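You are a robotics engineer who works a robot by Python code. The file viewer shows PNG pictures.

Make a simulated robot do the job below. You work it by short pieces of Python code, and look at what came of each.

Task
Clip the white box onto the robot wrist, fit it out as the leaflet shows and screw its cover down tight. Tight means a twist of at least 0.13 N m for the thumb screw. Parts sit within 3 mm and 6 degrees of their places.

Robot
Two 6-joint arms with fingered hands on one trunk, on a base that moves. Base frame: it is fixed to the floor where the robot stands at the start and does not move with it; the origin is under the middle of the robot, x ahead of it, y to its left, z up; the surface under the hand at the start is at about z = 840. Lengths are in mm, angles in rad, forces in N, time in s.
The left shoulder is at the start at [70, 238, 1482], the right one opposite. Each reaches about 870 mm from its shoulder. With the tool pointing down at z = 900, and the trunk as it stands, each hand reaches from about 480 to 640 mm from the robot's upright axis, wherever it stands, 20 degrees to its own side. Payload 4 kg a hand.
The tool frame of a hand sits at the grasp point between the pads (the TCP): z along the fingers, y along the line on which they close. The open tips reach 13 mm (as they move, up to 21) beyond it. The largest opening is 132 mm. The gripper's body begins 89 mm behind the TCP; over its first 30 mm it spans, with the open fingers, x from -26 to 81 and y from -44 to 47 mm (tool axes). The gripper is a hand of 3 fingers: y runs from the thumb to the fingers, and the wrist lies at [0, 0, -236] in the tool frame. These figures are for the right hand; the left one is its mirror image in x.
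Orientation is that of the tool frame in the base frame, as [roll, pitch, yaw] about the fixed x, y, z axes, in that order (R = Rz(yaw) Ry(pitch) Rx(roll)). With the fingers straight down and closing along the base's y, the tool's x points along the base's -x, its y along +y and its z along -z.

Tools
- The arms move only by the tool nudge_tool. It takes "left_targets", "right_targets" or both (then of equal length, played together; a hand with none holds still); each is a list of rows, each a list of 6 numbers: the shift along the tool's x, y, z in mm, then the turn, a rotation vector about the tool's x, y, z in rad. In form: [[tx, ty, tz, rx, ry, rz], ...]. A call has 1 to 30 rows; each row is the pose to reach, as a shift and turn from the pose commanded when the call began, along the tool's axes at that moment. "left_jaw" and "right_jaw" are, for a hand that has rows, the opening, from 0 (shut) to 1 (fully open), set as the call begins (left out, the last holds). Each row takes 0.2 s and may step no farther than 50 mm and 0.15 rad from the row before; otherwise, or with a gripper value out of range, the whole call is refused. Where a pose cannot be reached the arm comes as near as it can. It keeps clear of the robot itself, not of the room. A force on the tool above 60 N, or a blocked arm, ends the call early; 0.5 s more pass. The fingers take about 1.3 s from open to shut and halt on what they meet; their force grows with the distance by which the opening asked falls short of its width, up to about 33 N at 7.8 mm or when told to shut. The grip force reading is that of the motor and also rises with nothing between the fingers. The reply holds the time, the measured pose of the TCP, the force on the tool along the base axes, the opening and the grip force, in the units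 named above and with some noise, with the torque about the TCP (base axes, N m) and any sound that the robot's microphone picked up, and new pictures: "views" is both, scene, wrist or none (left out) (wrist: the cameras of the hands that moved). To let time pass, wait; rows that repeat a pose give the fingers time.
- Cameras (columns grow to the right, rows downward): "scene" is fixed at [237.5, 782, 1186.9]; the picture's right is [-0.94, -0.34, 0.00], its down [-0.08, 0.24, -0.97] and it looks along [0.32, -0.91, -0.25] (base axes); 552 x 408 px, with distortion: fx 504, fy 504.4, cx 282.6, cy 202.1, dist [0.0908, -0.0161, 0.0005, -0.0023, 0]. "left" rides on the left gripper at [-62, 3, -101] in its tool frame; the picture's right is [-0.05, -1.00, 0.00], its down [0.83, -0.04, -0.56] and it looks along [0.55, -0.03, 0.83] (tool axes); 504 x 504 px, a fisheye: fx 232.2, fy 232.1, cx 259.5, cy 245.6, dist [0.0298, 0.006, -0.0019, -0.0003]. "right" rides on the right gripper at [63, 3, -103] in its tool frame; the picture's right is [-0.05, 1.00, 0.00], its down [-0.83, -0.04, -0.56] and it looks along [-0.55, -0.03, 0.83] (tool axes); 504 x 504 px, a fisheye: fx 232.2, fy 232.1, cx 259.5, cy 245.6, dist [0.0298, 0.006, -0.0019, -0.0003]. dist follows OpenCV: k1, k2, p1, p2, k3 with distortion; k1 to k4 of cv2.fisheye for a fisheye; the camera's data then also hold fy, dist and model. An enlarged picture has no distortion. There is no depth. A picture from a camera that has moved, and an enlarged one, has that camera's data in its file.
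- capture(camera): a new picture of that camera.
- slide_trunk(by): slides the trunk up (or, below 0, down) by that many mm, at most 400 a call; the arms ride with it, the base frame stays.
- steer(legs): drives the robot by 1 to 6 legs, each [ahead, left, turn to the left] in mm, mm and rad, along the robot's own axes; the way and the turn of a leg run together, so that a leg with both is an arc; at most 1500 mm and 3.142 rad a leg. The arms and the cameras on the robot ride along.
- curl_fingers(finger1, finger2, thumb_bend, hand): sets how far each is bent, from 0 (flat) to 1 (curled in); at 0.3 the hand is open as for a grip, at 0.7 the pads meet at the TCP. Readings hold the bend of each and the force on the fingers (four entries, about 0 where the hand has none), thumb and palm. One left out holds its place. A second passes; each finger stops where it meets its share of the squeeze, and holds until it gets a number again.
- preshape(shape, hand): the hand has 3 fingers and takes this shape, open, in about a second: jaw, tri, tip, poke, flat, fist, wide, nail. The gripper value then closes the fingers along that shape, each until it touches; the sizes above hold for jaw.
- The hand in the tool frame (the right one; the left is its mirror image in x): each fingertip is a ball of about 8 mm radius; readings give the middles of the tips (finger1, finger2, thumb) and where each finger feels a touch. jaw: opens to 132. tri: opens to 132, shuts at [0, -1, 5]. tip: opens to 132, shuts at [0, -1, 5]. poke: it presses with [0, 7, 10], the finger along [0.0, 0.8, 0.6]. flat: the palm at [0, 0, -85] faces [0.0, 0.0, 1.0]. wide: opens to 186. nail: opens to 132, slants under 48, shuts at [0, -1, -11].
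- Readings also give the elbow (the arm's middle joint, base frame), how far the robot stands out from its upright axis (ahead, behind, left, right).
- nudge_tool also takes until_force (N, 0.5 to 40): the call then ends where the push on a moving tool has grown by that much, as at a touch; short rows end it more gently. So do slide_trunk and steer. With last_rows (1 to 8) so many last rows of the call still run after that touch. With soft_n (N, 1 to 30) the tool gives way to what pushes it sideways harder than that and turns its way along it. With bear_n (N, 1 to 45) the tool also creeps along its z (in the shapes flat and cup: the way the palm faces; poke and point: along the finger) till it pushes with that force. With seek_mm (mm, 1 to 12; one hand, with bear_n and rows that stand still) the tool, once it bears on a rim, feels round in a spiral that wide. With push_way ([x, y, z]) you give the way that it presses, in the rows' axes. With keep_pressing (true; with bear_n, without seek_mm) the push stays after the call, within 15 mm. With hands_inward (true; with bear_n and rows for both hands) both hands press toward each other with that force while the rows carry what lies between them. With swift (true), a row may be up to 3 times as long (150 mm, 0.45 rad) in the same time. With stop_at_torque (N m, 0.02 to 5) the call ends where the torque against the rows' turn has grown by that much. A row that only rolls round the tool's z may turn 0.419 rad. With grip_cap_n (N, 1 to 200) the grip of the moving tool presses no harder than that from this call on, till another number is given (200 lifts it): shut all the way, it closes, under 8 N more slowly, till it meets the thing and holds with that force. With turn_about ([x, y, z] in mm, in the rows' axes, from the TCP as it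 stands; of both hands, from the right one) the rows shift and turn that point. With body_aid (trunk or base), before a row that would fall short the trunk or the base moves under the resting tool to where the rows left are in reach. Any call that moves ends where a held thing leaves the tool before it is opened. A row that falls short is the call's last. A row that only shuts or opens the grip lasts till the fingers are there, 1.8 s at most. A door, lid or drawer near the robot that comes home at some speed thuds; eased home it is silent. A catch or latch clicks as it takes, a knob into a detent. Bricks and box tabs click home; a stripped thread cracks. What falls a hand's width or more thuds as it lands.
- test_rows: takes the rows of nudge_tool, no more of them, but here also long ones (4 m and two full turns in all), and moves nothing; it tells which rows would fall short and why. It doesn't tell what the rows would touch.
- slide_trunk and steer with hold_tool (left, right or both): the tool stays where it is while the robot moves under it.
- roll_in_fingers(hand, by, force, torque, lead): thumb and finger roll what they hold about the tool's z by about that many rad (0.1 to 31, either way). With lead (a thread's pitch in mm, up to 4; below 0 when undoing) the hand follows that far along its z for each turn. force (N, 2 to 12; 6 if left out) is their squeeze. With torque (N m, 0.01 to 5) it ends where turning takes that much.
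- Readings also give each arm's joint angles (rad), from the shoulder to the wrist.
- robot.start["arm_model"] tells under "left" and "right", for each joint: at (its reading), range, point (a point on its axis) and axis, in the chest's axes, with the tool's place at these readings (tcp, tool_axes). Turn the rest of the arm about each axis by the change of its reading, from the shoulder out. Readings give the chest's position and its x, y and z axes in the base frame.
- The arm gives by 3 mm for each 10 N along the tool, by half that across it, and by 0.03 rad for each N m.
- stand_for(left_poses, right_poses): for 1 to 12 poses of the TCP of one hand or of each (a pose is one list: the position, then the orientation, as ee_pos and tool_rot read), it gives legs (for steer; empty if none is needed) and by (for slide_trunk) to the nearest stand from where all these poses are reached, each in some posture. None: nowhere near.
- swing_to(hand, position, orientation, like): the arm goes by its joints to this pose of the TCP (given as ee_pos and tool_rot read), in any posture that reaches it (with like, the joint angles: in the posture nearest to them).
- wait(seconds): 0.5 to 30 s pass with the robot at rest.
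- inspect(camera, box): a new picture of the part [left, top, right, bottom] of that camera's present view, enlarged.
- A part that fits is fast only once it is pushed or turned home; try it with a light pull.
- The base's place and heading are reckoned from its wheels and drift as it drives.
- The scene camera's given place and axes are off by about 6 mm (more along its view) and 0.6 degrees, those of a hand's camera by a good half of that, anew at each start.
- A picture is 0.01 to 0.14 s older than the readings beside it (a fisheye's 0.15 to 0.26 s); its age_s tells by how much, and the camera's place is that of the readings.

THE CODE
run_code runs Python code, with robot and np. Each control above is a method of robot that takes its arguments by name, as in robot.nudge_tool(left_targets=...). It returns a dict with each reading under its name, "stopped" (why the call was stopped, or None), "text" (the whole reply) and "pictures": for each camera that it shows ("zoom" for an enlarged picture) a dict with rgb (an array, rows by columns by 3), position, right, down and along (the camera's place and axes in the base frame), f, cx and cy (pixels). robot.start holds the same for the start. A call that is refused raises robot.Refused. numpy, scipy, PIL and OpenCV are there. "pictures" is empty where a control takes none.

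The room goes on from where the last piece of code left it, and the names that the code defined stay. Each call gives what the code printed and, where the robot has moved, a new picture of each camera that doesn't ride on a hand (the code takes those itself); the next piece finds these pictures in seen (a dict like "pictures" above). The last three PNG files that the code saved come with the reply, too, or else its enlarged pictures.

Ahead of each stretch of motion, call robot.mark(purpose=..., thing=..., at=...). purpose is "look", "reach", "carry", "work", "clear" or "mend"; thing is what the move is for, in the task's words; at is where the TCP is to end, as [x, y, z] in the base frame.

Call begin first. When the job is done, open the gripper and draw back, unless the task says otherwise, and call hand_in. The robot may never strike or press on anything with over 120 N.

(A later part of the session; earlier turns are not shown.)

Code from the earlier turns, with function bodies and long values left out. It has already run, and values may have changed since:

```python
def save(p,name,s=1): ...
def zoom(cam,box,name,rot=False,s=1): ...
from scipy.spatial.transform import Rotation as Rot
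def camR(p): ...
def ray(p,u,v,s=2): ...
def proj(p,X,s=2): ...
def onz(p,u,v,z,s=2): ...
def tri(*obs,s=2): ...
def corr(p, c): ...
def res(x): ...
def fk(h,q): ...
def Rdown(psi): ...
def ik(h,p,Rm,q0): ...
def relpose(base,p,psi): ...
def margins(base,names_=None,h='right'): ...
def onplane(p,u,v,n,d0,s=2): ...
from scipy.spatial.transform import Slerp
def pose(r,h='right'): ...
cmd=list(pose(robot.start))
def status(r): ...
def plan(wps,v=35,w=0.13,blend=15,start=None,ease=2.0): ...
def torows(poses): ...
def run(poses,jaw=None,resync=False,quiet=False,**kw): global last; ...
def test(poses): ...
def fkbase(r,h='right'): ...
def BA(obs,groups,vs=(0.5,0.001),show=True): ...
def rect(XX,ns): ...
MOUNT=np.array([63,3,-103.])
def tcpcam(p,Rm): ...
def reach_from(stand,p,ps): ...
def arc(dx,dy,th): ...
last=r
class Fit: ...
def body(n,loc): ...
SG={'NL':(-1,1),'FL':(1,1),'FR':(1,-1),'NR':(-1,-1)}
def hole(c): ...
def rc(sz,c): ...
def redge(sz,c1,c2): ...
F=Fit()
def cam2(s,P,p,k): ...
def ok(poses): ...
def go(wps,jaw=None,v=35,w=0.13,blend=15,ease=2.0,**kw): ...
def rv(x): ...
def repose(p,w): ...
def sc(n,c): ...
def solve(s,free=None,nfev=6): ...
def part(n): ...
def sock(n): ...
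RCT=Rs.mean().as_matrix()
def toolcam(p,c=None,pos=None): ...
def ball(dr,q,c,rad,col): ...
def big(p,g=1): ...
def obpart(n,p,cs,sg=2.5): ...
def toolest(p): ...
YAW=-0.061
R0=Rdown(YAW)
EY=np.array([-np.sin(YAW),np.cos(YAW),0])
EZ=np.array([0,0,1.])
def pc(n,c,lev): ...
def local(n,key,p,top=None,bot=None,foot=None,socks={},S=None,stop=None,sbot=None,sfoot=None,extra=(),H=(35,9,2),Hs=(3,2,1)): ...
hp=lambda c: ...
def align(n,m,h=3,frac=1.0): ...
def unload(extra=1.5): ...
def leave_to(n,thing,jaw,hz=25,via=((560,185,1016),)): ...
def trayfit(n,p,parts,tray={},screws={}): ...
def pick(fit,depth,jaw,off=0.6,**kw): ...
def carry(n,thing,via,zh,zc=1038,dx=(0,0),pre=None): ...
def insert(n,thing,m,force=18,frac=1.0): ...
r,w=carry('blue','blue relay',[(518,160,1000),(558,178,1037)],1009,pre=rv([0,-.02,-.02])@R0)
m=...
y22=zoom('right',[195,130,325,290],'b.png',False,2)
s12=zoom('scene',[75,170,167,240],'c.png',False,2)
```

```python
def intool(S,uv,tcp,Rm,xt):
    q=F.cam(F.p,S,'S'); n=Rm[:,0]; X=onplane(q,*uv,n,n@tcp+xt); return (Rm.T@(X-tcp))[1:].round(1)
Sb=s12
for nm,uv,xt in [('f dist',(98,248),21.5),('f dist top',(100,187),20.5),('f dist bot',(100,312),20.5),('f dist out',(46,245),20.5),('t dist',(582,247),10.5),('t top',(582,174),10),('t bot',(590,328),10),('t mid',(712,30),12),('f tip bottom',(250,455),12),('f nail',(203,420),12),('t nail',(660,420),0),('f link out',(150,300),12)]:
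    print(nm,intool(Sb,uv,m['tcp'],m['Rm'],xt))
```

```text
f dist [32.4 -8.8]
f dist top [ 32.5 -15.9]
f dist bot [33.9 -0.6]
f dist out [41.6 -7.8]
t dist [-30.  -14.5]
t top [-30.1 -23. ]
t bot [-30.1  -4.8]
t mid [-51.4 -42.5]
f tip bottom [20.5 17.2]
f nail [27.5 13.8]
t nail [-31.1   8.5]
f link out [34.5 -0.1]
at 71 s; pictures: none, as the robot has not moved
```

```python
R90=Rdown(YAW+np.pi/2)
robot.mark(purpose='clear',thing='blue relay',at=[684,206,1020])
r=unload(2.5)
p0=cmd[0].copy(); pb=part('g7')-0.9*EY
robot.mark(purpose='reach',thing='long green plug',at=(pb-[0,0,3]).round(0).tolist())
pp=[(p0+[0,0,.5],cmd[1]),(p0+[0,0,4],cmd[1])]
pp+=plan([(np.r_[p0[:2],1021],cmd[1]),(np.array([640,208,1023.]),Rdown(YAW+.2)),(np.array([535,222,1006.]),Rdown(YAW+.8)),(np.array([470,248,945.]),Rdown(YAW+1.35)),(pb+[0,0,26],R90)],v=34,w=0.14,blend=12,start=pp[-1])
ok(pp); print(len(pp))
r=run(pp,jaw=33/132,views='wrist'); w=r['pictures']['right']; print(r['right_fingertips'],tcpcam(w,pose(r)[1]),r['right_joint angles'])
yo=zoom('right',[130,150,350,330],'b.png',False,2); save(w,'a.png',2)
```

```text
t=71.5 stop=None pos=[683.3 205.8 984.5] psi=-5.92 tilt=[27.81 20.24] meas-cmd=[-0.3  -0.2  -8.65] [5.85 0.85 1.31] F=[-2.6, -0.2, -0.7] M=[0.03, -0.01, -0.05] w=22.2 gf=33.1 ff=[23.4, 14.5, 0.0, 0.0, 30.4, 0.0]
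   > right joints allow a turn about the tool's z of: [2.443, -3.491]
17
t=76.2 stop=None pos=[455.7 258.4 910.2] psi=86.47 tilt=[6.15 2.22] meas-cmd=[ 1.41  1.8  -0.45] [ 2.22 -6.15 -0.58] F=[0.2, -0.4, -0.5] M=[-0.02, 0.0, -0.01] w=32.8 gf=0.0 ff=[0.0, 0.1, 0.0, 0.0, 0.1, 0.0]
   > right joints allow a turn about the tool's z of: [4.014, -1.92]
[[12.0, 25.2, 5.0], [-11.9, 24.1, 4.7], [-0.4, -25.4, 4.1]] [454.93 259.06 911.57] [-0.236, -0.112, 0.0, 1.852, -0.11, -1.606, -1.094]
at 76 s; pictures: scene, b.png, a.png
```

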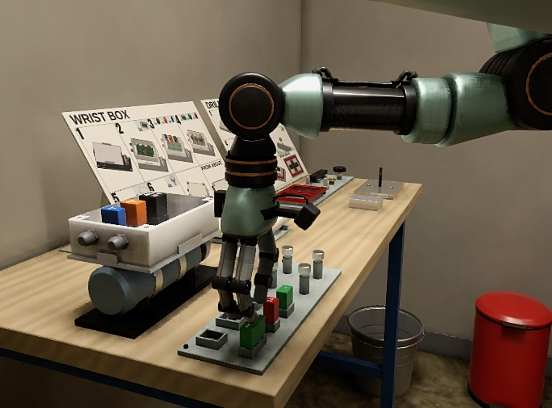

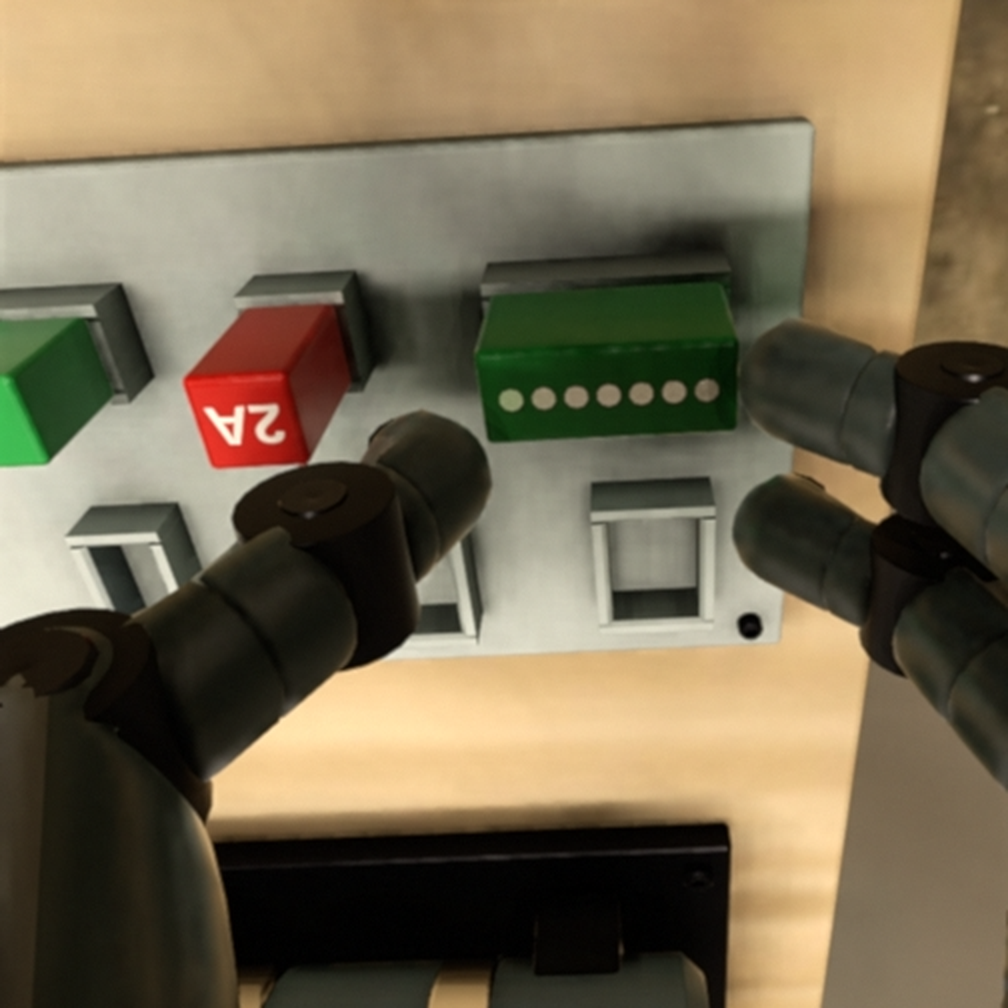

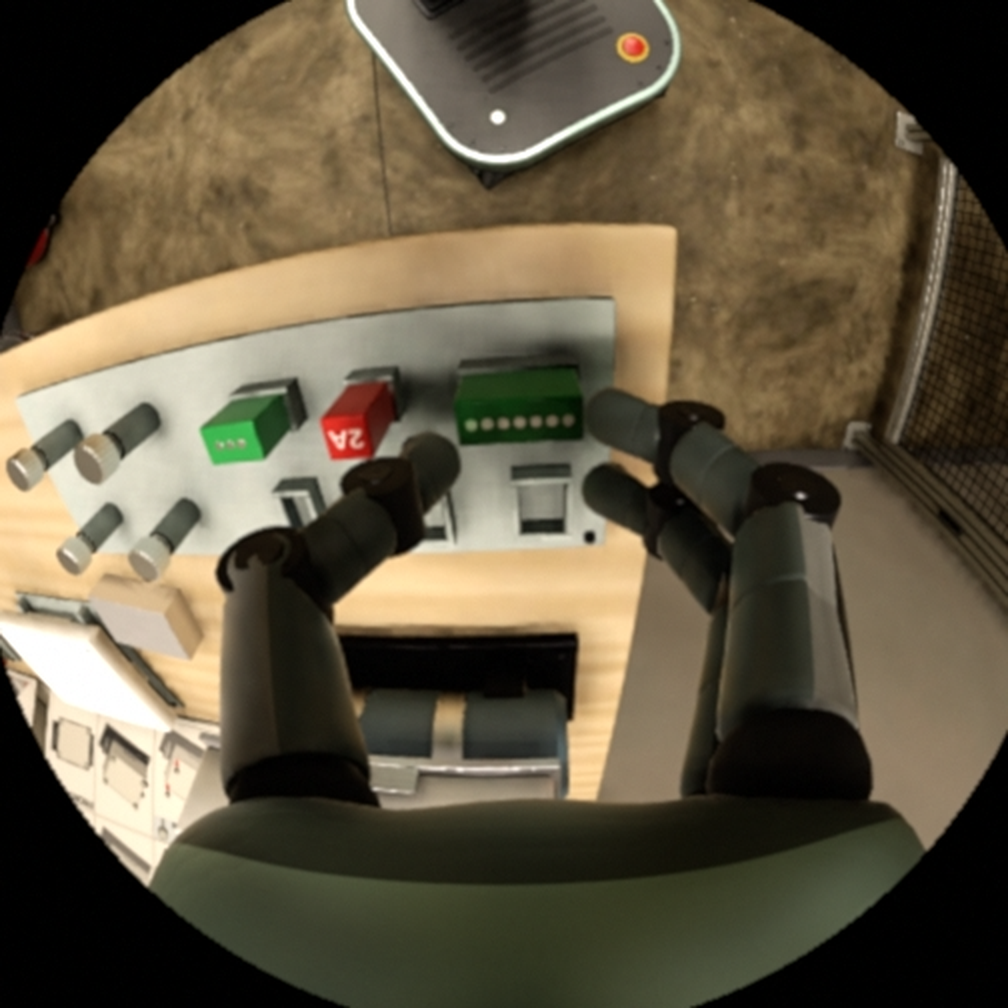

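```python
def pick(fit,depth,jaw,off=-0.9,Rg=None,opening=None,**kw):
    Rg=R0 if Rg is None else Rg
    X,tcp,Rm=fit; d=X+off*Rg[:,1]-depth*EZ-tcp; Rt=Rg@Rm.T@cmd[1]
    go([(cmd[0]+[d[0],d[1],-7],Rt),(cmd[0]+d,Rt)],v=10,blend=3,ease=1.5,jaw=opening)
    r=run([(cmd[0],cmd[1])]*2,jaw=jaw,views='wrist',**kw); print(r['right_fingertips'],r['right_bend']); return r
ft=trayfit('g7',yo,dict(g7=dict(NR=(474,354),NL=(738,342),FL=(737,430),FR=(488,443)),red=dict(NR=(184,377),NL=(290,372),FL=(309,462),FR=(213,468)),g3=dict(NL=(15,375),FL=(48,463))),dict(NL=(813,125),FL=(779,641)))
assert np.abs((ft[0]-ft[1])[:2]).max()<4
r=pick(ft,1.5,0.12,off=-1.2,Rg=R90,opening=49/132)
y21=zoom('right',[170,150,350,330],'b.png',False,2)
s11=zoom('scene',[200,280,310,370],'c.png',False,2)
```

```text
cost 6.7
[('g3NL', 'R', [-5.5, -1.0])]
v391.6_265.7_1014.2 [-1.15  0.78 -0.64  0.23 -0.69 -0.44] +- [0.37 0.33 0.46 1.89 1.86 1.68]
Pg7 [-27.85 127.67  38.75  14.74  39.36] +- [0.24 0.25 0.2  0.25 0.24]
part-tcp [ -0.37  -0.25 -27.75] rot [  -2.86   -4.39 1570.99]
t=77.5 stop=None pos=[456.1 257.  882.3] psi=86.53 tilt=[-2.21 -3.46] meas-cmd=[2.26 1.85 0.89] [-2.49 -2.4   0.61] F=[1.0, -0.1, 0.2] M=[0.0, 0.01, -0.02] w=48.4 gf=0.0 ff=[0.0, 0.0, 0.0, 0.0, 0.0, 0.0]
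   > right joints allow a turn about the tool's z of: [4.014, -1.92]
t=78.8 stop=None pos=[455.  253.8 883.9] psi=86.47 tilt=[-3.34 -5.4 ] meas-cmd=[ 1.16 -1.35  2.49] [-4.42 -1.28 -0.38] F=[-0.5, -4.3, 2.6] M=[0.0, 0.06, -0.01] w=28.3 gf=33.1 ff=[32.4, 21.2, 0.1, 0.1, 28.5, 0.0]
   > right joints allow a turn about the tool's z of: [4.014, -1.92]
[[11.9, 25.8, 5.2], [-12.5, 12.8, 0.3], [-0.1, -16.8, 1.6]] [0.59, 0.69, 0.62]
at 79 s; pictures: scene, b.png, c.png
```

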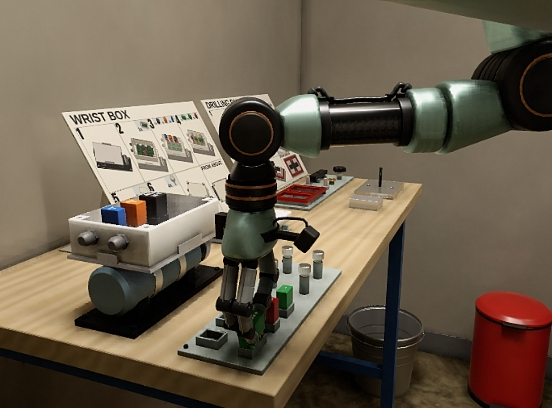

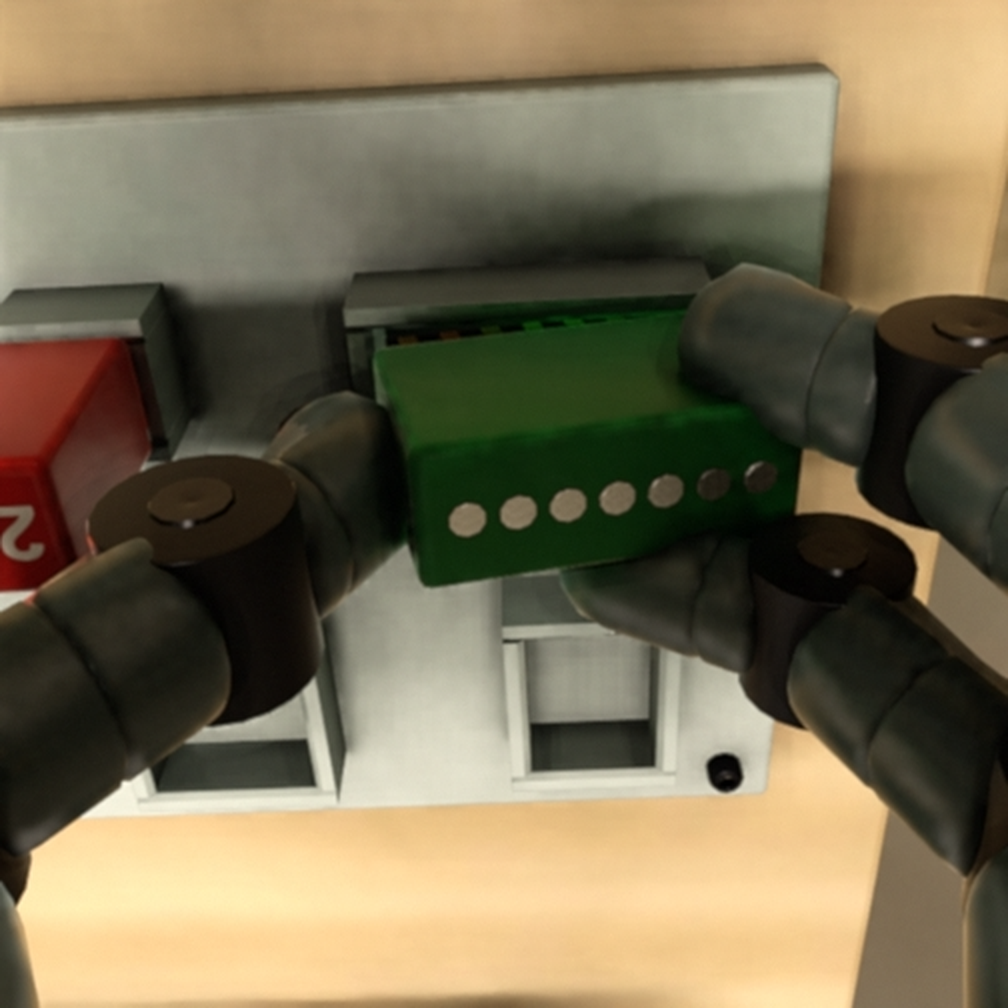

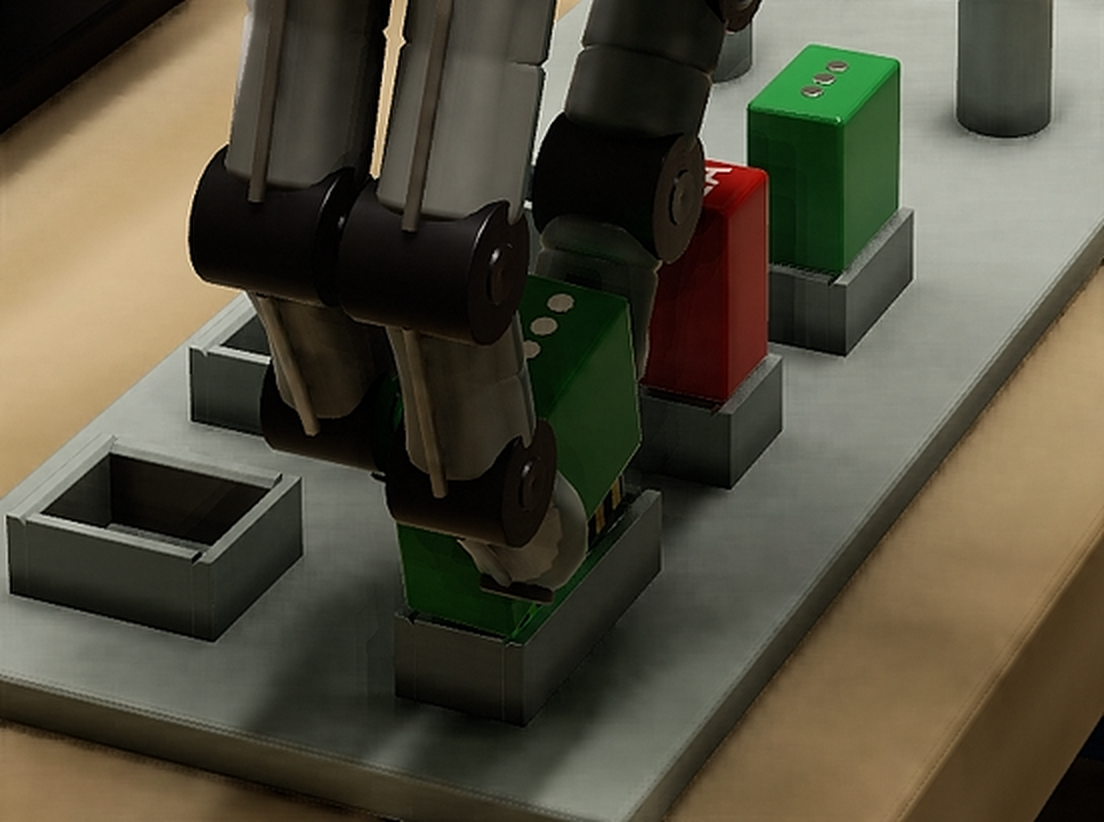

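```python
robot.mark(purpose='mend',thing='long green plug',at=[455,257,883])
r=run([(cmd[0],cmd[1])]*2,jaw=50/132,views='wrist'); print(r['right_fingertips'],r['right_bend'])
y21=zoom('right',[170,150,350,330],'b.png',False,2)
s11=zoom('scene',[200,280,310,370],'c.png',False,2)
```

```text
t=81.5 stop=None pos=[456.8 255.9 883.8] psi=86.53 tilt=[-2.03 -0.47] meas-cmd=[2.96 0.75 2.39] [ 0.51 -2.59  0.6 ] F=[-0.6, 1.0, 1.2] M=[0.07, 0.02, 0.01] w=58.3 gf=0.1 ff=[16.8, 16.2, 0.1, 0.1, 0.1, 0.1]
   > right joints allow a turn about the tool's z of: [4.014, -1.92]
[[11.8, 46.3, 5.2], [-11.9, 37.0, 6.0], [0.2, -34.1, 3.6]] [0.47, 0.52, 0.55]
at 82 s; pictures: scene, b.png, c.png
```

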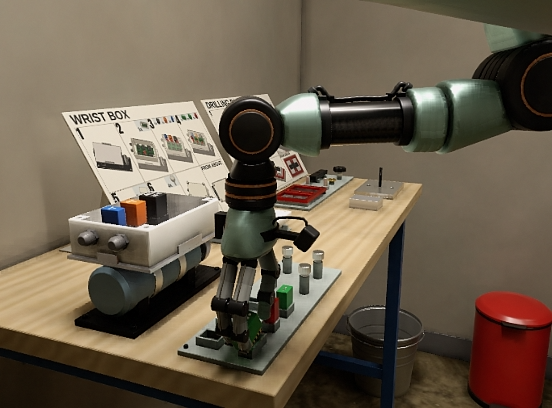

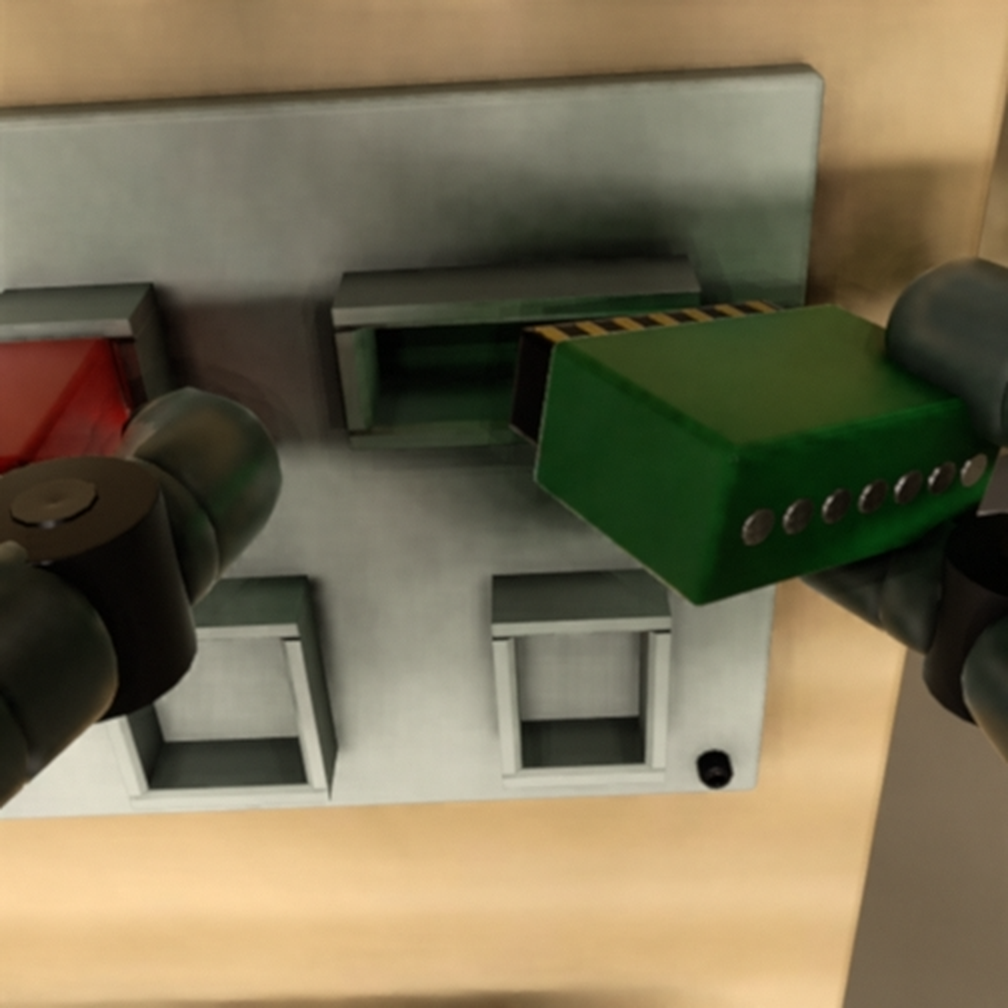

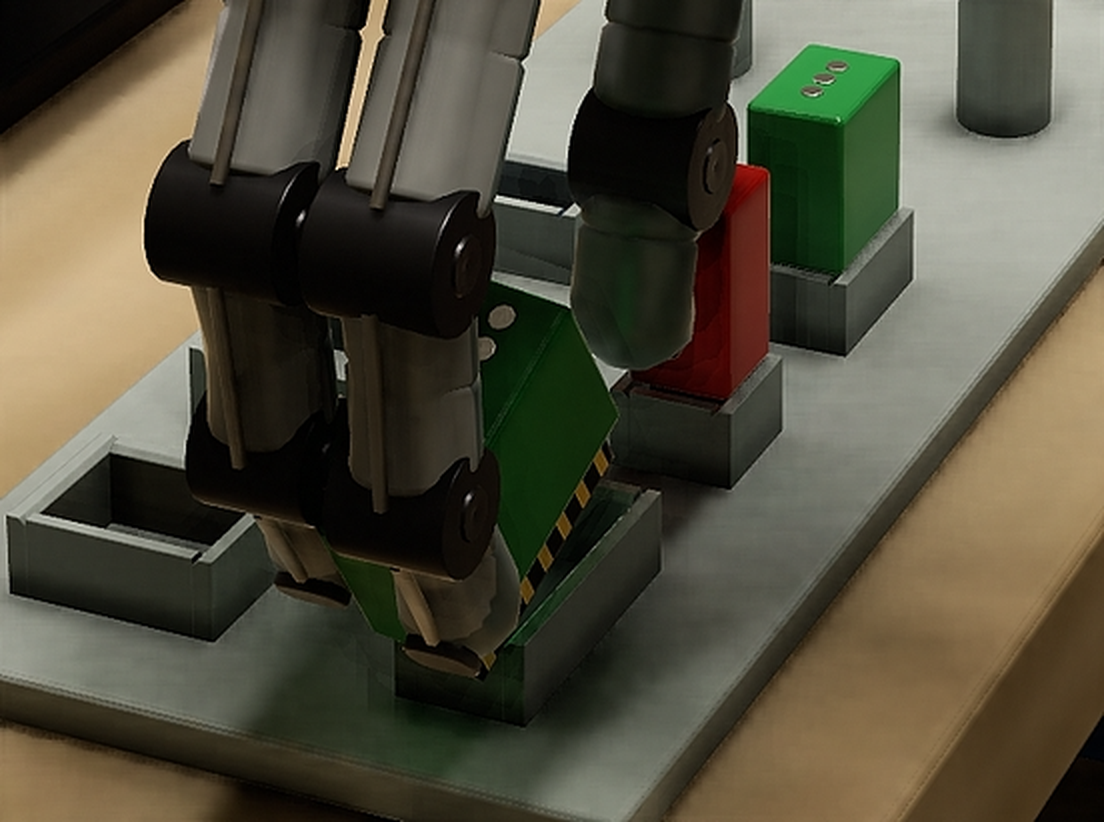

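```python
def g7fit(p,dots,top={},bot={},foot={},init=None,S=None,sobs=[]):
    G=Fit(); G.p=dict(F.p); G.mu=dict(F.mu); G.sig={k:None for k in F.p}
    te=toolest(p); G.add('q',init,[10,10,10,.5,.5,.5]); G.add('Hg7',(26,8.4,2.1),(.5,.5,.3)); G.add(G.vk(p),np.zeros(6),[1.2]*3+[.002]*3)
    for i,uv in dots.items(): G.ob(f'd{i}',body('q',[0,5.0*(i-3),0.2]),'R',p,*uv,2)
    for lev,dd in enumerate((top,bot,foot)):
        for c,uv in dd.items(): G.ob(f'{c}{lev}',body('q',pc('g7',c,lev)),'R',p,*uv,3)
    for nm,loc,uv in sobs: G.ob(nm,body('q',loc),'S',S,*uv,3)
    print('cost',G.solve(['q','Hg7'],8)); G.solve(['q','Hg7'],8); G.report(4,['q','Hg7'])
    b=G.p['q']; Rq=rv(b[3:]); print('euler',Rot.from_matrix(Rq).as_euler('xyz',degrees=True))
    for t in last['right_fingertips']: print('tip in plug frame',Rq.T@(te[0]+te[1]@np.array(t)-b[:3]))
    return G
G=g7fit(y21,dict(enumerate([(758,526),(796,515),(835,505),(872,495),(907,486),(941,477),(974,468)])),top=dict(NR=(734,446),FR=(694,604)),bot=dict(NR=(553,345),FR=(534,483),NL=(833,304)),foot=dict(NR=(524,330),FR=(511,427),NL=(757,300)),init=[456,290,888,-.6,0,YAW])
```

```text
cost 12.794651552942588
[('NR0', 'R', [-0.6, 9.2]), ('FR0', 'R', [4.7, 1.1]), ('FR1', 'R', [1.1, -4.3]), ('NL2', 'R', [4.6, 1.5])]
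q [ 452.98  291.31  895.89 -572.33   -1.01 -232.65] +- [0.48 0.21 0.73 7.29 7.02 6.91]
Hg7 [25.53  8.35  2.24] +- [0.39 0.33 0.15]
euler [-32.52  -3.75 -12.61]
tip in plug frame [-11.26  17.41  -6.8 ]
tip in plug frame [ 13.51  14.18 -11.79]
tip in plug frame [ 13.04 -47.9  -48.58]
at 82 s; pictures: none, as the robot has not moved
```

```python
robot.mark(purpose='mend',thing='long green plug',at=[455,257,900])
p0=cmd[0].copy()
r=run([(p0+[0,0,z],cmd[1]) for z in (4,10,15,17)]); print(r['right_fingertips'],r['right_bend'])
if min(r['right_finger forces'][:2])>8:
    r=robot.curl_fingers(finger1=0.64,finger2=0.68,hand='right'); last=r; status(r); print(r['right_fingertips'],r['right_bend'])
y21=zoom('right',[170,150,350,330],'b.png',False,2)
s11=zoom('scene',[200,270,310,360],'c.png',False,2)
```

```text
t=83.2 stop=None pos=[456.  256.8 899.6] psi=86.53 tilt=[-2.09 -1.47] meas-cmd=[2.16 1.65 1.19] [-0.49 -2.52  0.61] F=[0.2, 0.4, -1.0] M=[0.01, 0.01, -0.02] w=49.2 gf=0.0 ff=[26.5, 26.3, 0.0, 0.0, 0.1, 0.1]
   > right joints allow a turn about the tool's z of: [4.014, -1.92]
[[12.4, 33.9, 4.5], [-12.0, 27.8, 5.0], [0.2, -34.1, 3.6]] [0.55, 0.58, 0.55]
t=84.5 stop=None pos=[455.4 255.7 899.6] psi=86.47 tilt=[-3.22 -3.4 ] meas-cmd=[1.56 0.55 1.19] [-2.43 -1.4  -0.39] F=[-0.7, -0.7, 0.2] M=[0.01, -0.01, 0.01] w=37.9 gf=6.7 ff=[6.9, 6.7, 0.1, 0.0, 0.2, 0.0]
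[[12.3, 18.4, 7.8], [-12.3, 3.8, 1.2], [0.2, -34.1, 3.6]] [0.63, 0.73, 0.55]
at 85 s; pictures: scene, b.png, c.png
```

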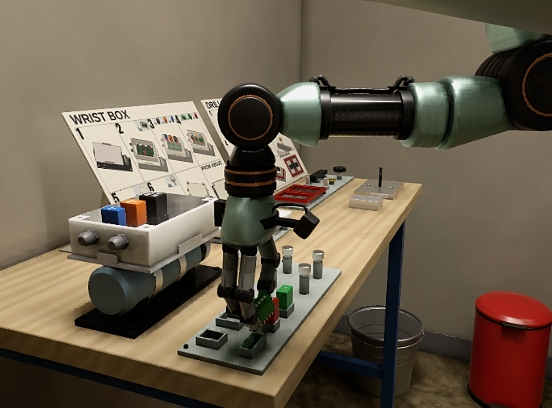

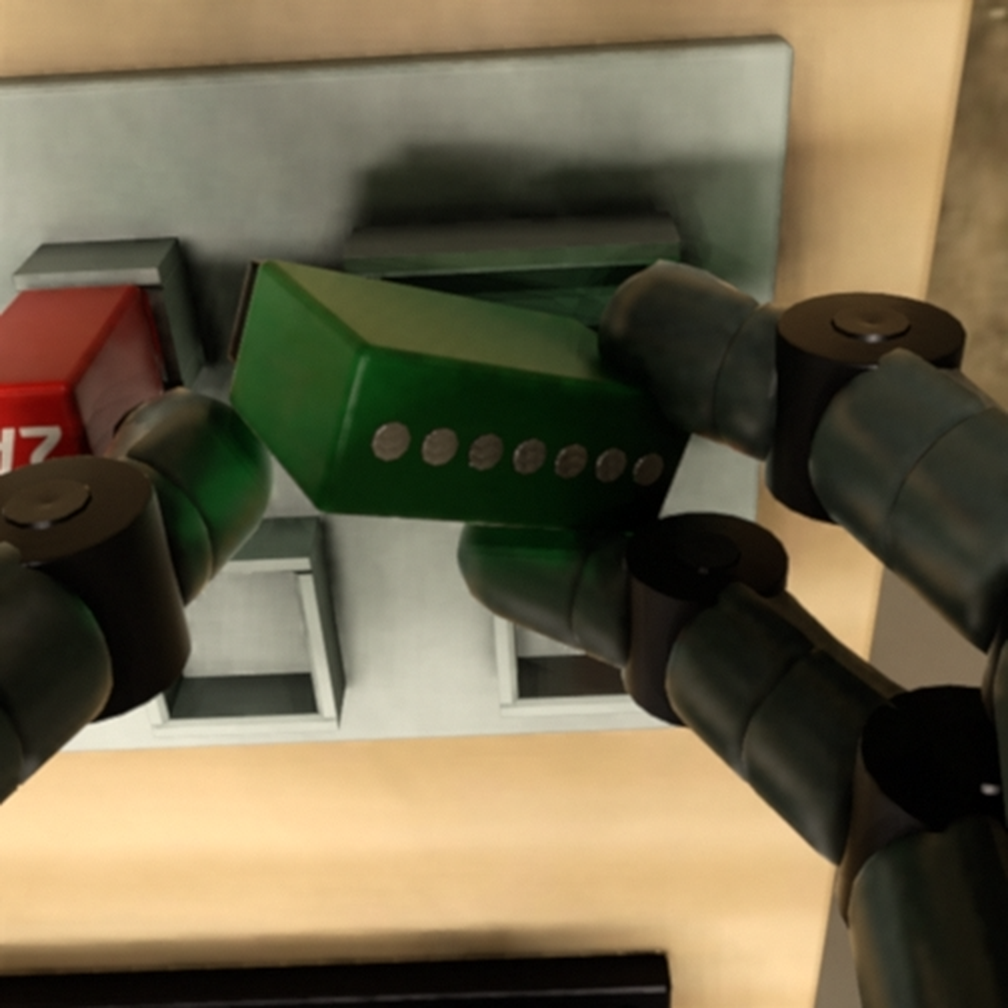

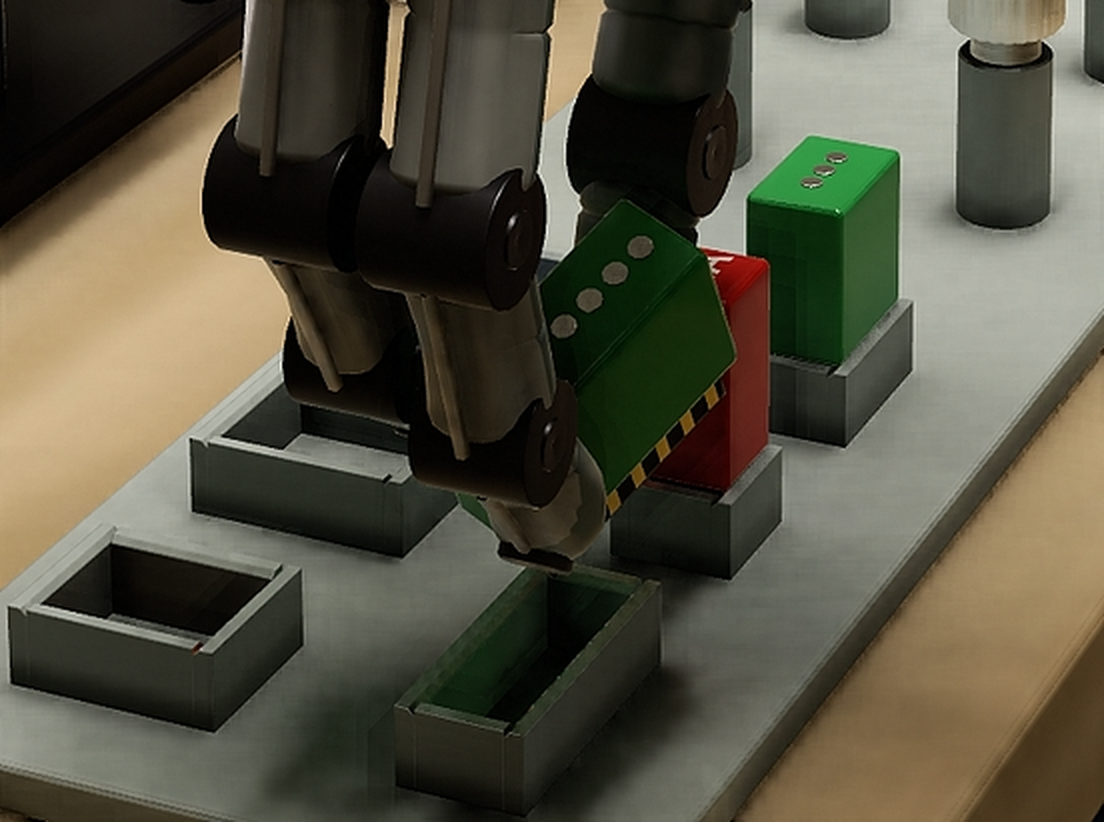

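```python
G=g7fit(y21,dict(enumerate([(391,442),(440,447),(486,452),(530,457),(571,461),(611,465),(648,469)])),top=dict(NR=(364,342),FR=(318,512)),bot=dict(NR=(263,260),FR=(230,400),NL=(577,319)),foot=dict(NR=(253,261),FR=(229,357)),init=[450,257,912,-.6,0,0.1],S=s11,
 sobs=[('sd0',[0,-15,.2],(640,247)),('sd1',[0,-10,.2],(615,273)),('sd2',[0,-5,.2],(590,299)),('sd3',[0,0,.2],(564,325)),('sFR',[7.3,-19.3,0],(624,199)),('sNRb',[-7.3,-19.3,-26],(737,360))])
print(toolest(y21)[0], part('g7'))
```

```text
cost 71.79458557999564
[('NR0', 'R', [1.8, 15.0]), ('FR0', 'R', [5.3, 1.1]), ('NL1', 'R', [-5.6, 1.4]), ('sd0', 'S', [11.6, 2.8]), ('sd1', 'S', [10.6, 1.8]), ('sd2', 'S', [9.5, 1.1]), ('sd3', 'S', [9.1, 0.6]), ('sFR', 'S', [12.1, 5.2]), ('sNRb', 'S', [13.8, 11.9])]
q [ 447.67  258.59  907.22 -500.98  -77.66 -453.1 ] +- [0.13 0.07 0.2  6.8  7.88 5.82]
Hg7 [25.87  8.19  2.13] +- [0.38 0.41 0.16]
euler [-26.99 -10.43 -24.02]
tip in plug frame [-13.22  17.25  -5.07]
tip in plug frame [15.67 12.14 -6.11]
tip in plug frame [ 16.81 -22.25 -26.47]
[454.33 255.82 900.51] [454.34 257.5  884.65]
at 85 s; pictures: none, as the robot has not moved
```

```python
G=g7fit(y21,dict(enumerate([(391,442),(440,447),(486,452),(530,457),(571,461),(611,465),(648,469)])),top=dict(FR=(318,512)),bot=dict(NR=(263,260),FR=(230,400),NL=(577,319)),foot=dict(NR=(253,261),FR=(229,357)),init=G.p['q'])
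tcp,Rm=toolest(y21); b=G.p['q']; qp=Rm.T@(b[:3]-tcp); qR=Rm.T@rv(b[3:])   # plug in the tool frame
Rtray=rv([0,0,YAW]); home=part('g7')
def hand_for(top,tilt):
    Rq=Rtray@rv([tilt,0,0]); Rh=Rq@qR.T; return top-Rh@qp,Rh
def boxdist(X,c,half):
    d=np.abs(X-np.array(c))-np.array(half); return np.linalg.norm(np.maximum(d,0))+min(d.max(),0)
OB={'tray':([0,0,-5],[60,170,5]),'g7 holder':([-28,127.7,6],[9,21,6]),'black holder':([26,80,6],[17,15,6]),'orange holder':([26,135,6],[15.5,12,6]),'red':([-28,73,21.5],[9,9,21.5]),'g3':([-28,25,19],[9,13.5,19])}
for tilt,dz in ((0,0),(-.1,3),(-.15,4)):
    ph,Rh=hand_for(home+[0,0,dz],tilt); print(tilt,dz,ph,Rot.from_matrix(Rh@R90.T).as_rotvec())
    for nm,c,rad in (('ball',(0,-34,3.6),9),('nail',(0,-43,9),4),('dist',(0,-42.5,-15),11),('link',(0,-50,-30),10),('mid',(0,-57,-45),14)):
        X=Rtray.T@(ph+Rh@np.array(c)-F.p['tray'][:3]); print('  ',nm,X,{k:round(boxdist(X,*v)-rad,1) for k,v in OB.items() if boxdist(X,*v)-rad<8})
```

```text
cost 4.498155452585201
[('FR0', 'R', [4.2, -0.2]), ('NL1', 'R', [-4.4, 1.7])]
q [ 447.41  258.6   907.56 -500.93  -77.31 -457.75] +- [0.33 0.08 0.59 8.04 8.32 6.65]
Hg7 [25.61  8.07  2.15] +- [0.45 0.42 0.17]
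euler [-26.96 -10.47 -24.28]
tip in plug frame [-13.11  17.46  -5.38]
tip in plug frame [15.8  12.48 -6.38]
tip in plug frame [ 17.13 -21.9  -26.74]
0 0 [460.62 261.16 877.41] [0.5  0.06 0.4 ]
   ball [-10.76 105.86  12.01] {'tray': np.float64(3.0), 'g7 holder': np.float64(-0.7)}
   nail [ -8.6  101.01   2.96] {'tray': np.float64(-1.0), 'g7 holder': np.float64(7.9)}
   dist [-4.4  90.78 24.27] {'black holder': np.float64(7.2), 'red': np.float64(6.0)}
   link [ 0.95 78.09 33.84] {}
   mid [ 6.13 65.81 43.65] {}
-0.1 3 [460.57 260.42 880.04] [0.4  0.09 0.39]
   ball [-10.76 103.31  17.32] {'g7 holder': np.float64(1.4)}
   nail [-8.6  97.57  8.79] {'tray': np.float64(4.8)}
   dist [-4.4  89.52 31.01] {'red': np.float64(5.4)}
   link [ 0.95 77.85 41.81] {}
   mid [ 6.13 66.61 52.8 ] {}
-0.15 4 [460.55 260.03 880.89] [0.35 0.1  0.39]
   ball [-10.76 102.12  19.56] {'g7 holder': np.float64(3.1)}
   nail [-8.6  95.97 11.34] {'tray': np.float64(7.3)}
   dist [-4.4  89.03 33.93] {'red': np.float64(5.2)}
   link [ 0.95 77.92 45.29] {}
   mid [ 6.13 67.24 56.83] {}
at 85 s; pictures: none, as the robot has not moved
```

```python
ph,Rh=hand_for(home+[0,0.5,17],-0.1)
pp=plan([(cmd[0]+ph-tcp,Rh@Rm.T@cmd[1])],v=6,w=0.07,ease=2)
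for p_,R_ in pp:
    o={}
    for nm,c,rad in (('ball',(0,-34,3.6),9),('nail',(0,-43,9),4),('dist',(0,-42.5,-15),11),('link',(0,-50,-30),10),('foot',qp+qR@np.array([0,17,-35]),0)):
        X=Rtray.T@(p_-cmd[0]+tcp+R_@np.array(c)-F.p['tray'][:3]); k=min(OB,key=lambda k:boxdist(X,*OB[k])); o[nm]=(k,round(float(boxdist(X,*OB[k])-rad),1))
    print(o)
ok(pp); r=run(pp,views='wrist'); print(r['right_fingertips'],r['right_bend'])
y21=zoom('right',[170,150,350,330],'b.png',False,2)
s11=zoom('scene',[200,280,310,370],'c.png',False,2)
```

```text
{'ball': ('red', 3.6), 'nail': ('red', -1.7), 'dist': ('red', 15.0), 'link': ('red', 30.9), 'foot': ('g7 holder', 11.2)}
{'ball': ('red', 3.2), 'nail': ('red', -2.0), 'dist': ('red', 13.0), 'link': ('red', 28.6), 'foot': ('g7 holder', 10.6)}
{'ball': ('red', 3.2), 'nail': ('red', -0.8), 'dist': ('red', 10.4), 'link': ('red', 25.6), 'foot': ('g7 holder', 10.0)}
{'ball': ('red', 3.9), 'nail': ('red', 0.6), 'dist': ('red', 7.7), 'link': ('red', 22.5), 'foot': ('g7 holder', 9.4)}
{'ball': ('red', 5.0), 'nail': ('red', 2.2), 'dist': ('red', 5.2), 'link': ('red', 19.6), 'foot': ('g7 holder', 8.9)}
{'ball': ('red', 6.4), 'nail': ('red', 4.3), 'dist': ('red', 3.2), 'link': ('red', 17.0), 'foot': ('g7 holder', 8.4)}
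{'ball': ('red', 8.0), 'nail': ('red', 6.7), 'dist': ('red', 2.2), 'link': ('red', 15.1), 'foot': ('g7 holder', 8.0)}
{'ball': ('red', 10.0), 'nail': ('red', 9.4), 'dist': ('red', 2.3), 'link': ('red', 13.8), 'foot': ('g7 holder', 7.7)}
{'ball': ('red', 12.1), 'nail': ('red', 12.2), 'dist': ('red', 3.6), 'link': ('red', 13.3), 'foot': ('g7 holder', 7.4)}
{'ball': ('g7 holder', 12.5), 'nail': ('g7 holder', 13.6), 'dist': ('red', 5.2), 'link': ('red', 13.5), 'foot': ('g7 holder', 7.3)}
{'ball': ('g7 holder', 12.1), 'nail': ('g7 holder', 13.2), 'dist': ('red', 5.8), 'link': ('red', 13.7), 'foot': ('g7 holder', 7.2)}
t=87.2 stop=None pos=[462.3 262.4 893.2] psi=108.83 tilt=[-161.42  365.23] meas-cmd=[2.21 2.15 1.26] [ 1.17 -1.78 -1.39] F=[-1.2, 0.2, 0.6] M=[-0.04, 0.02, 0.0] w=40.5 gf=17.0 ff=[17.6, 16.6, 0.0, 0.1, 0.1, 0.1]
   > right joints allow a turn about the tool's z of: [4.363, -1.396]
[[12.2, 18.9, 13.4], [-12.4, 11.5, 3.1], [-0.1, -34.3, 4.5]] [0.6, 0.69, 0.54]
at 87 s; pictures: scene, b.png, c.png
```

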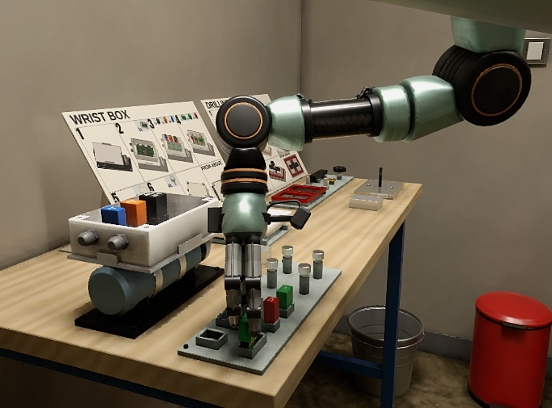

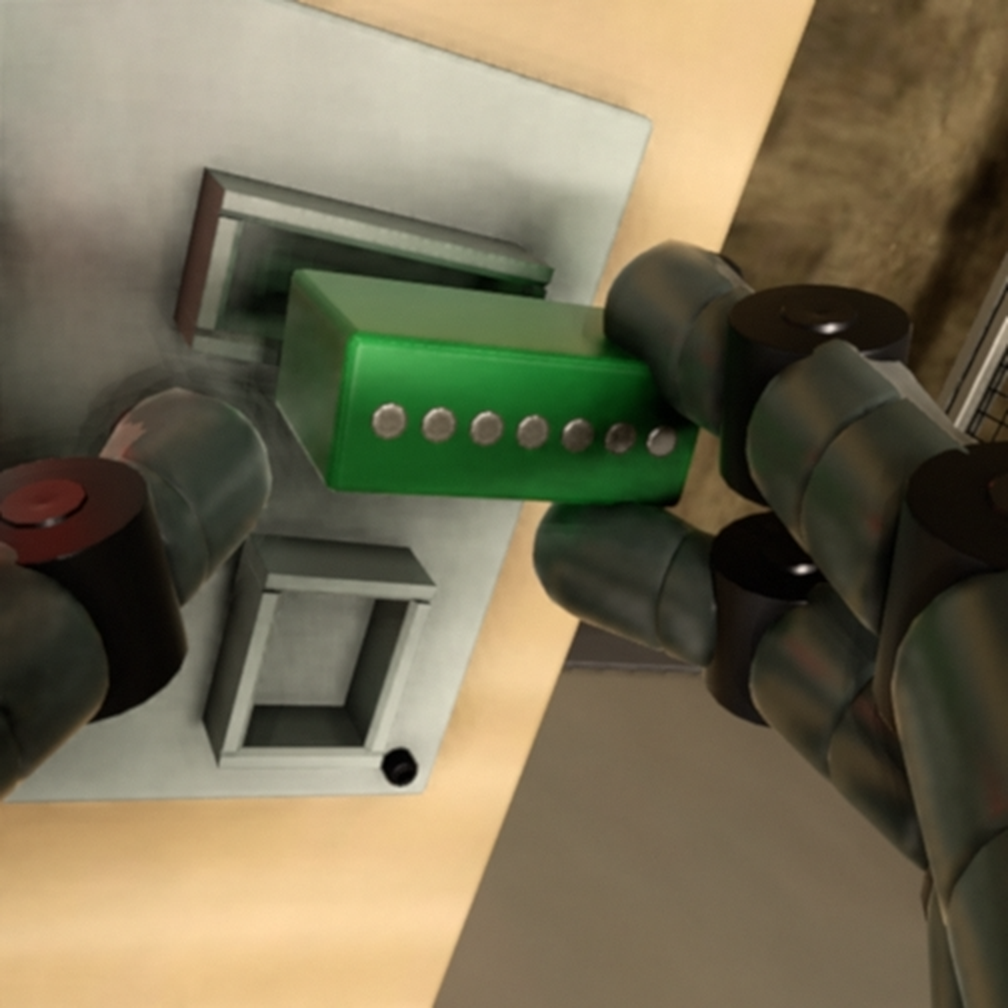

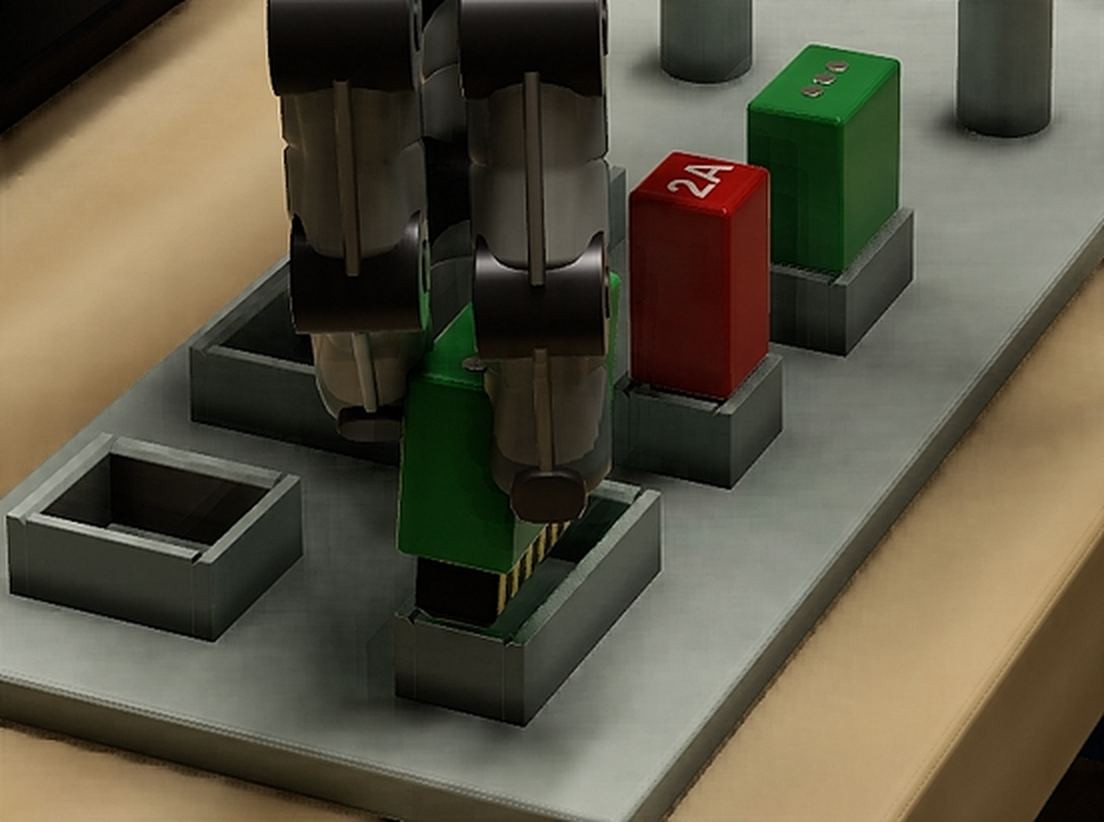

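```python
def g7fit2(p,dots,top,bot,foot,tray,S,sobs,init):
    G=Fit(); G.p=dict(F.p); G.mu=dict(F.mu); G.sig={k:None for k in F.p}; G.p.pop(G.vk(p),None)
    G.add('q',init,[10,10,10,.5,.5,.5]); G.add('Hg7',(26,8.3,2.1),(.4,.3,.2)); G.add(G.vk(p),np.zeros(6),[1.5]*3+[.002]*3)
    for i,uv in dots.items(): G.ob(f'd{i}',body('q',[0,5.0*(i-3),0.2]),'R',p,*uv,2)
    for lev,dd in enumerate((top,bot,foot)):
        for c,uv in dd.items(): G.ob(f'{c}{lev}',body('q',pc('g7',c,lev)),'R',p,*uv,3)
    for c,uv in tray.items(): G.ob('t'+c,body('tray',rc('tsz',c)),'R',p,*uv,3)
    for c,lev,uv in sobs: G.ob(f's{c}{lev}',body('q',pc('g7',c,lev) if c in SG else [0,5.0*(c-3),.2]),'S',S,*uv,3)
    fr=['q','Hg7',G.vk(p)]; G.solve(fr); print('cost',G.solve(fr)); G.report(4,fr)
    q=corr(p,G.p[G.vk(p)]); Rm=camR(q).T@RCT.T; tcp=np.array(q['position'])-Rm@MOUNT
    b=G.p['q']; Rq=rv(b[3:]); print('euler rel tray',Rot.from_matrix(Rtray.T@Rq).as_euler('xyz',degrees=True))
    for t in last['right_fingertips']: print('tip in plug frame',Rq.T@(tcp+Rm@np.array(t)-b[:3]))
    for y in(-17.5,17.5): print('foot end',Rtray.T@(b[:3]+Rq@[0,y,-36]-home+[0,0,26]))
    return b,tcp,Rm
b,tcp,Rm=g7fit2(y21,dict(enumerate([(389,421),(438,424),(485,428),(531,431),(576,435),(619,438),(661,441)])),dict(NR=(352,335),FR=(327,489),FL=(680,503)),dict(NR=(296,269),FR=(276,405)),{},dict(NL=(653,121),FL=(421,791)),
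 s11,[('FL',1,(397,551)),('NL',1,(515,574)),('FL',0,(412,375)),(6,0,(474,364)),('FL',2,(417,607)),('NL',2,(497,618))],[455,258,900,0.1,0,YAW])
```

```text
cost 15.73106880261497
[('NR0', 'R', [1.5, 4.7]), ('FR1', 'R', [0.6, -5.7]), ('sFL1', 'S', [4.6, 0.6]), ('sNL1', 'S', [-7.9, -0.6]), ('sFL0', 'S', [-2.5, -4.7])]
q [454.91 261.38 895.26  52.84 -37.58  37.43] +- [0.24 0.3  0.27 8.63 7.89 6.35]
Hg7 [25.63  8.19  2.09] +- [0.27 0.25 0.16]
v416.9_206.7_991.9 [-1.84  0.61  0.45 -0.76 -0.58 -0.49] +- [0.46 0.36 0.55 1.87 1.93 1.9 ]
euler rel tray [ 2.99 -2.21  5.58]
tip in plug frame [-12.22  17.39  -6.68]
tip in plug frame [14.91 14.7  -1.91]
tip in plug frame [ 14.28 -29.65 -18.73]
foot end [  3.26 -11.47  -0.23]
foot end [-0.21 23.31  1.59]
at 87 s; pictures: none, as the robot has not moved
```

```python
qp=Rm.T@(b[:3]-tcp); qR=Rm.T@rv(b[3:])
way=[]
for dz,yy in ((13.5,3),(12.5,0),(9,0),(6,0),(3.5,0),(1.5,0)):
    ph,Rh=hand_for(home+[0,yy,dz],0.0); way.append((cmd[0]+ph-tcp,Rh@Rm.T@cmd[1]))
way[0]=(way[0][0],Slerp([0,1],Rot.from_matrix([cmd[1],way[0][1]]))(.55).as_matrix())
mn=99
for p_,R_ in way:
    o={}
    for nm,c,rad in (('ball',(0,-34,3.6),9),('nail',(0,-43,9),4),('dist',(0,-42.5,-15),10),('link',(0,-50,-30),10)):
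        X=Rtray.T@(p_-cmd[0]+tcp+R_@np.array(c)-F.p['tray'][:3]); k=min(OB,key=lambda k:boxdist(X,*OB[k])); o[nm]=(k,round(float(boxdist(X,*OB[k])-rad),1)); mn=min(mn,o[nm][1])
    print(o)
print(mn)
```

```text
{'ball': ('red', 11.8), 'nail': ('red', 11.9), 'dist': ('red', 4.8), 'link': ('red', 13.7)}
{'ball': ('red', 7.8), 'nail': ('red', 7.6), 'dist': ('red', 2.0), 'link': ('red', 12.2)}
{'ball': ('red', 7.8), 'nail': ('red', 7.6), 'dist': ('red', 1.2), 'link': ('red', 9.9)}
{'ball': ('red', 7.8), 'nail': ('red', 7.6), 'dist': ('red', 1.1), 'link': ('red', 8.1)}
{'ball': ('g7 holder', 7.1), 'nail': ('red', 7.6), 'dist': ('red', 1.1), 'link': ('red', 7.0)}
{'ball': ('g7 holder', 5.7), 'nail': ('red', 7.6), 'dist': ('red', 1.1), 'link': ('red', 6.3)}
1.1
at 87 s; pictures: none, as the robot has not moved
```

```python
ok(way); r=run(way,until_force=4,views='wrist'); print(r['right_fingertips'],r['right_bend'])
y21=zoom('right',[170,150,350,330],'b.png',False,2)
s11=zoom('scene',[200,280,310,370],'c.png',False,2)
```

```text
t=88.7 stop=None pos=[461.3 256.1 884.5] psi=102.17 tilt=[-162.56  336.54] meas-cmd=[1.89 0.48 1.91] [ 4.66 -3.51  1.06] F=[-0.9, -0.1, -0.7] M=[0.02, 0.05, -0.04] w=40.5 gf=19.5 ff=[19.5, 18.8, 0.0, 0.0, 0.0, 0.1]
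   > right joints allow a turn about the tool's z of: [4.363, -1.571]
[[12.2, 18.9, 13.4], [-12.4, 11.5, 3.1], [-0.1, -34.3, 4.5]] [0.61, 0.69, 0.54]
at 89 s; pictures: scene, b.png, c.png
```

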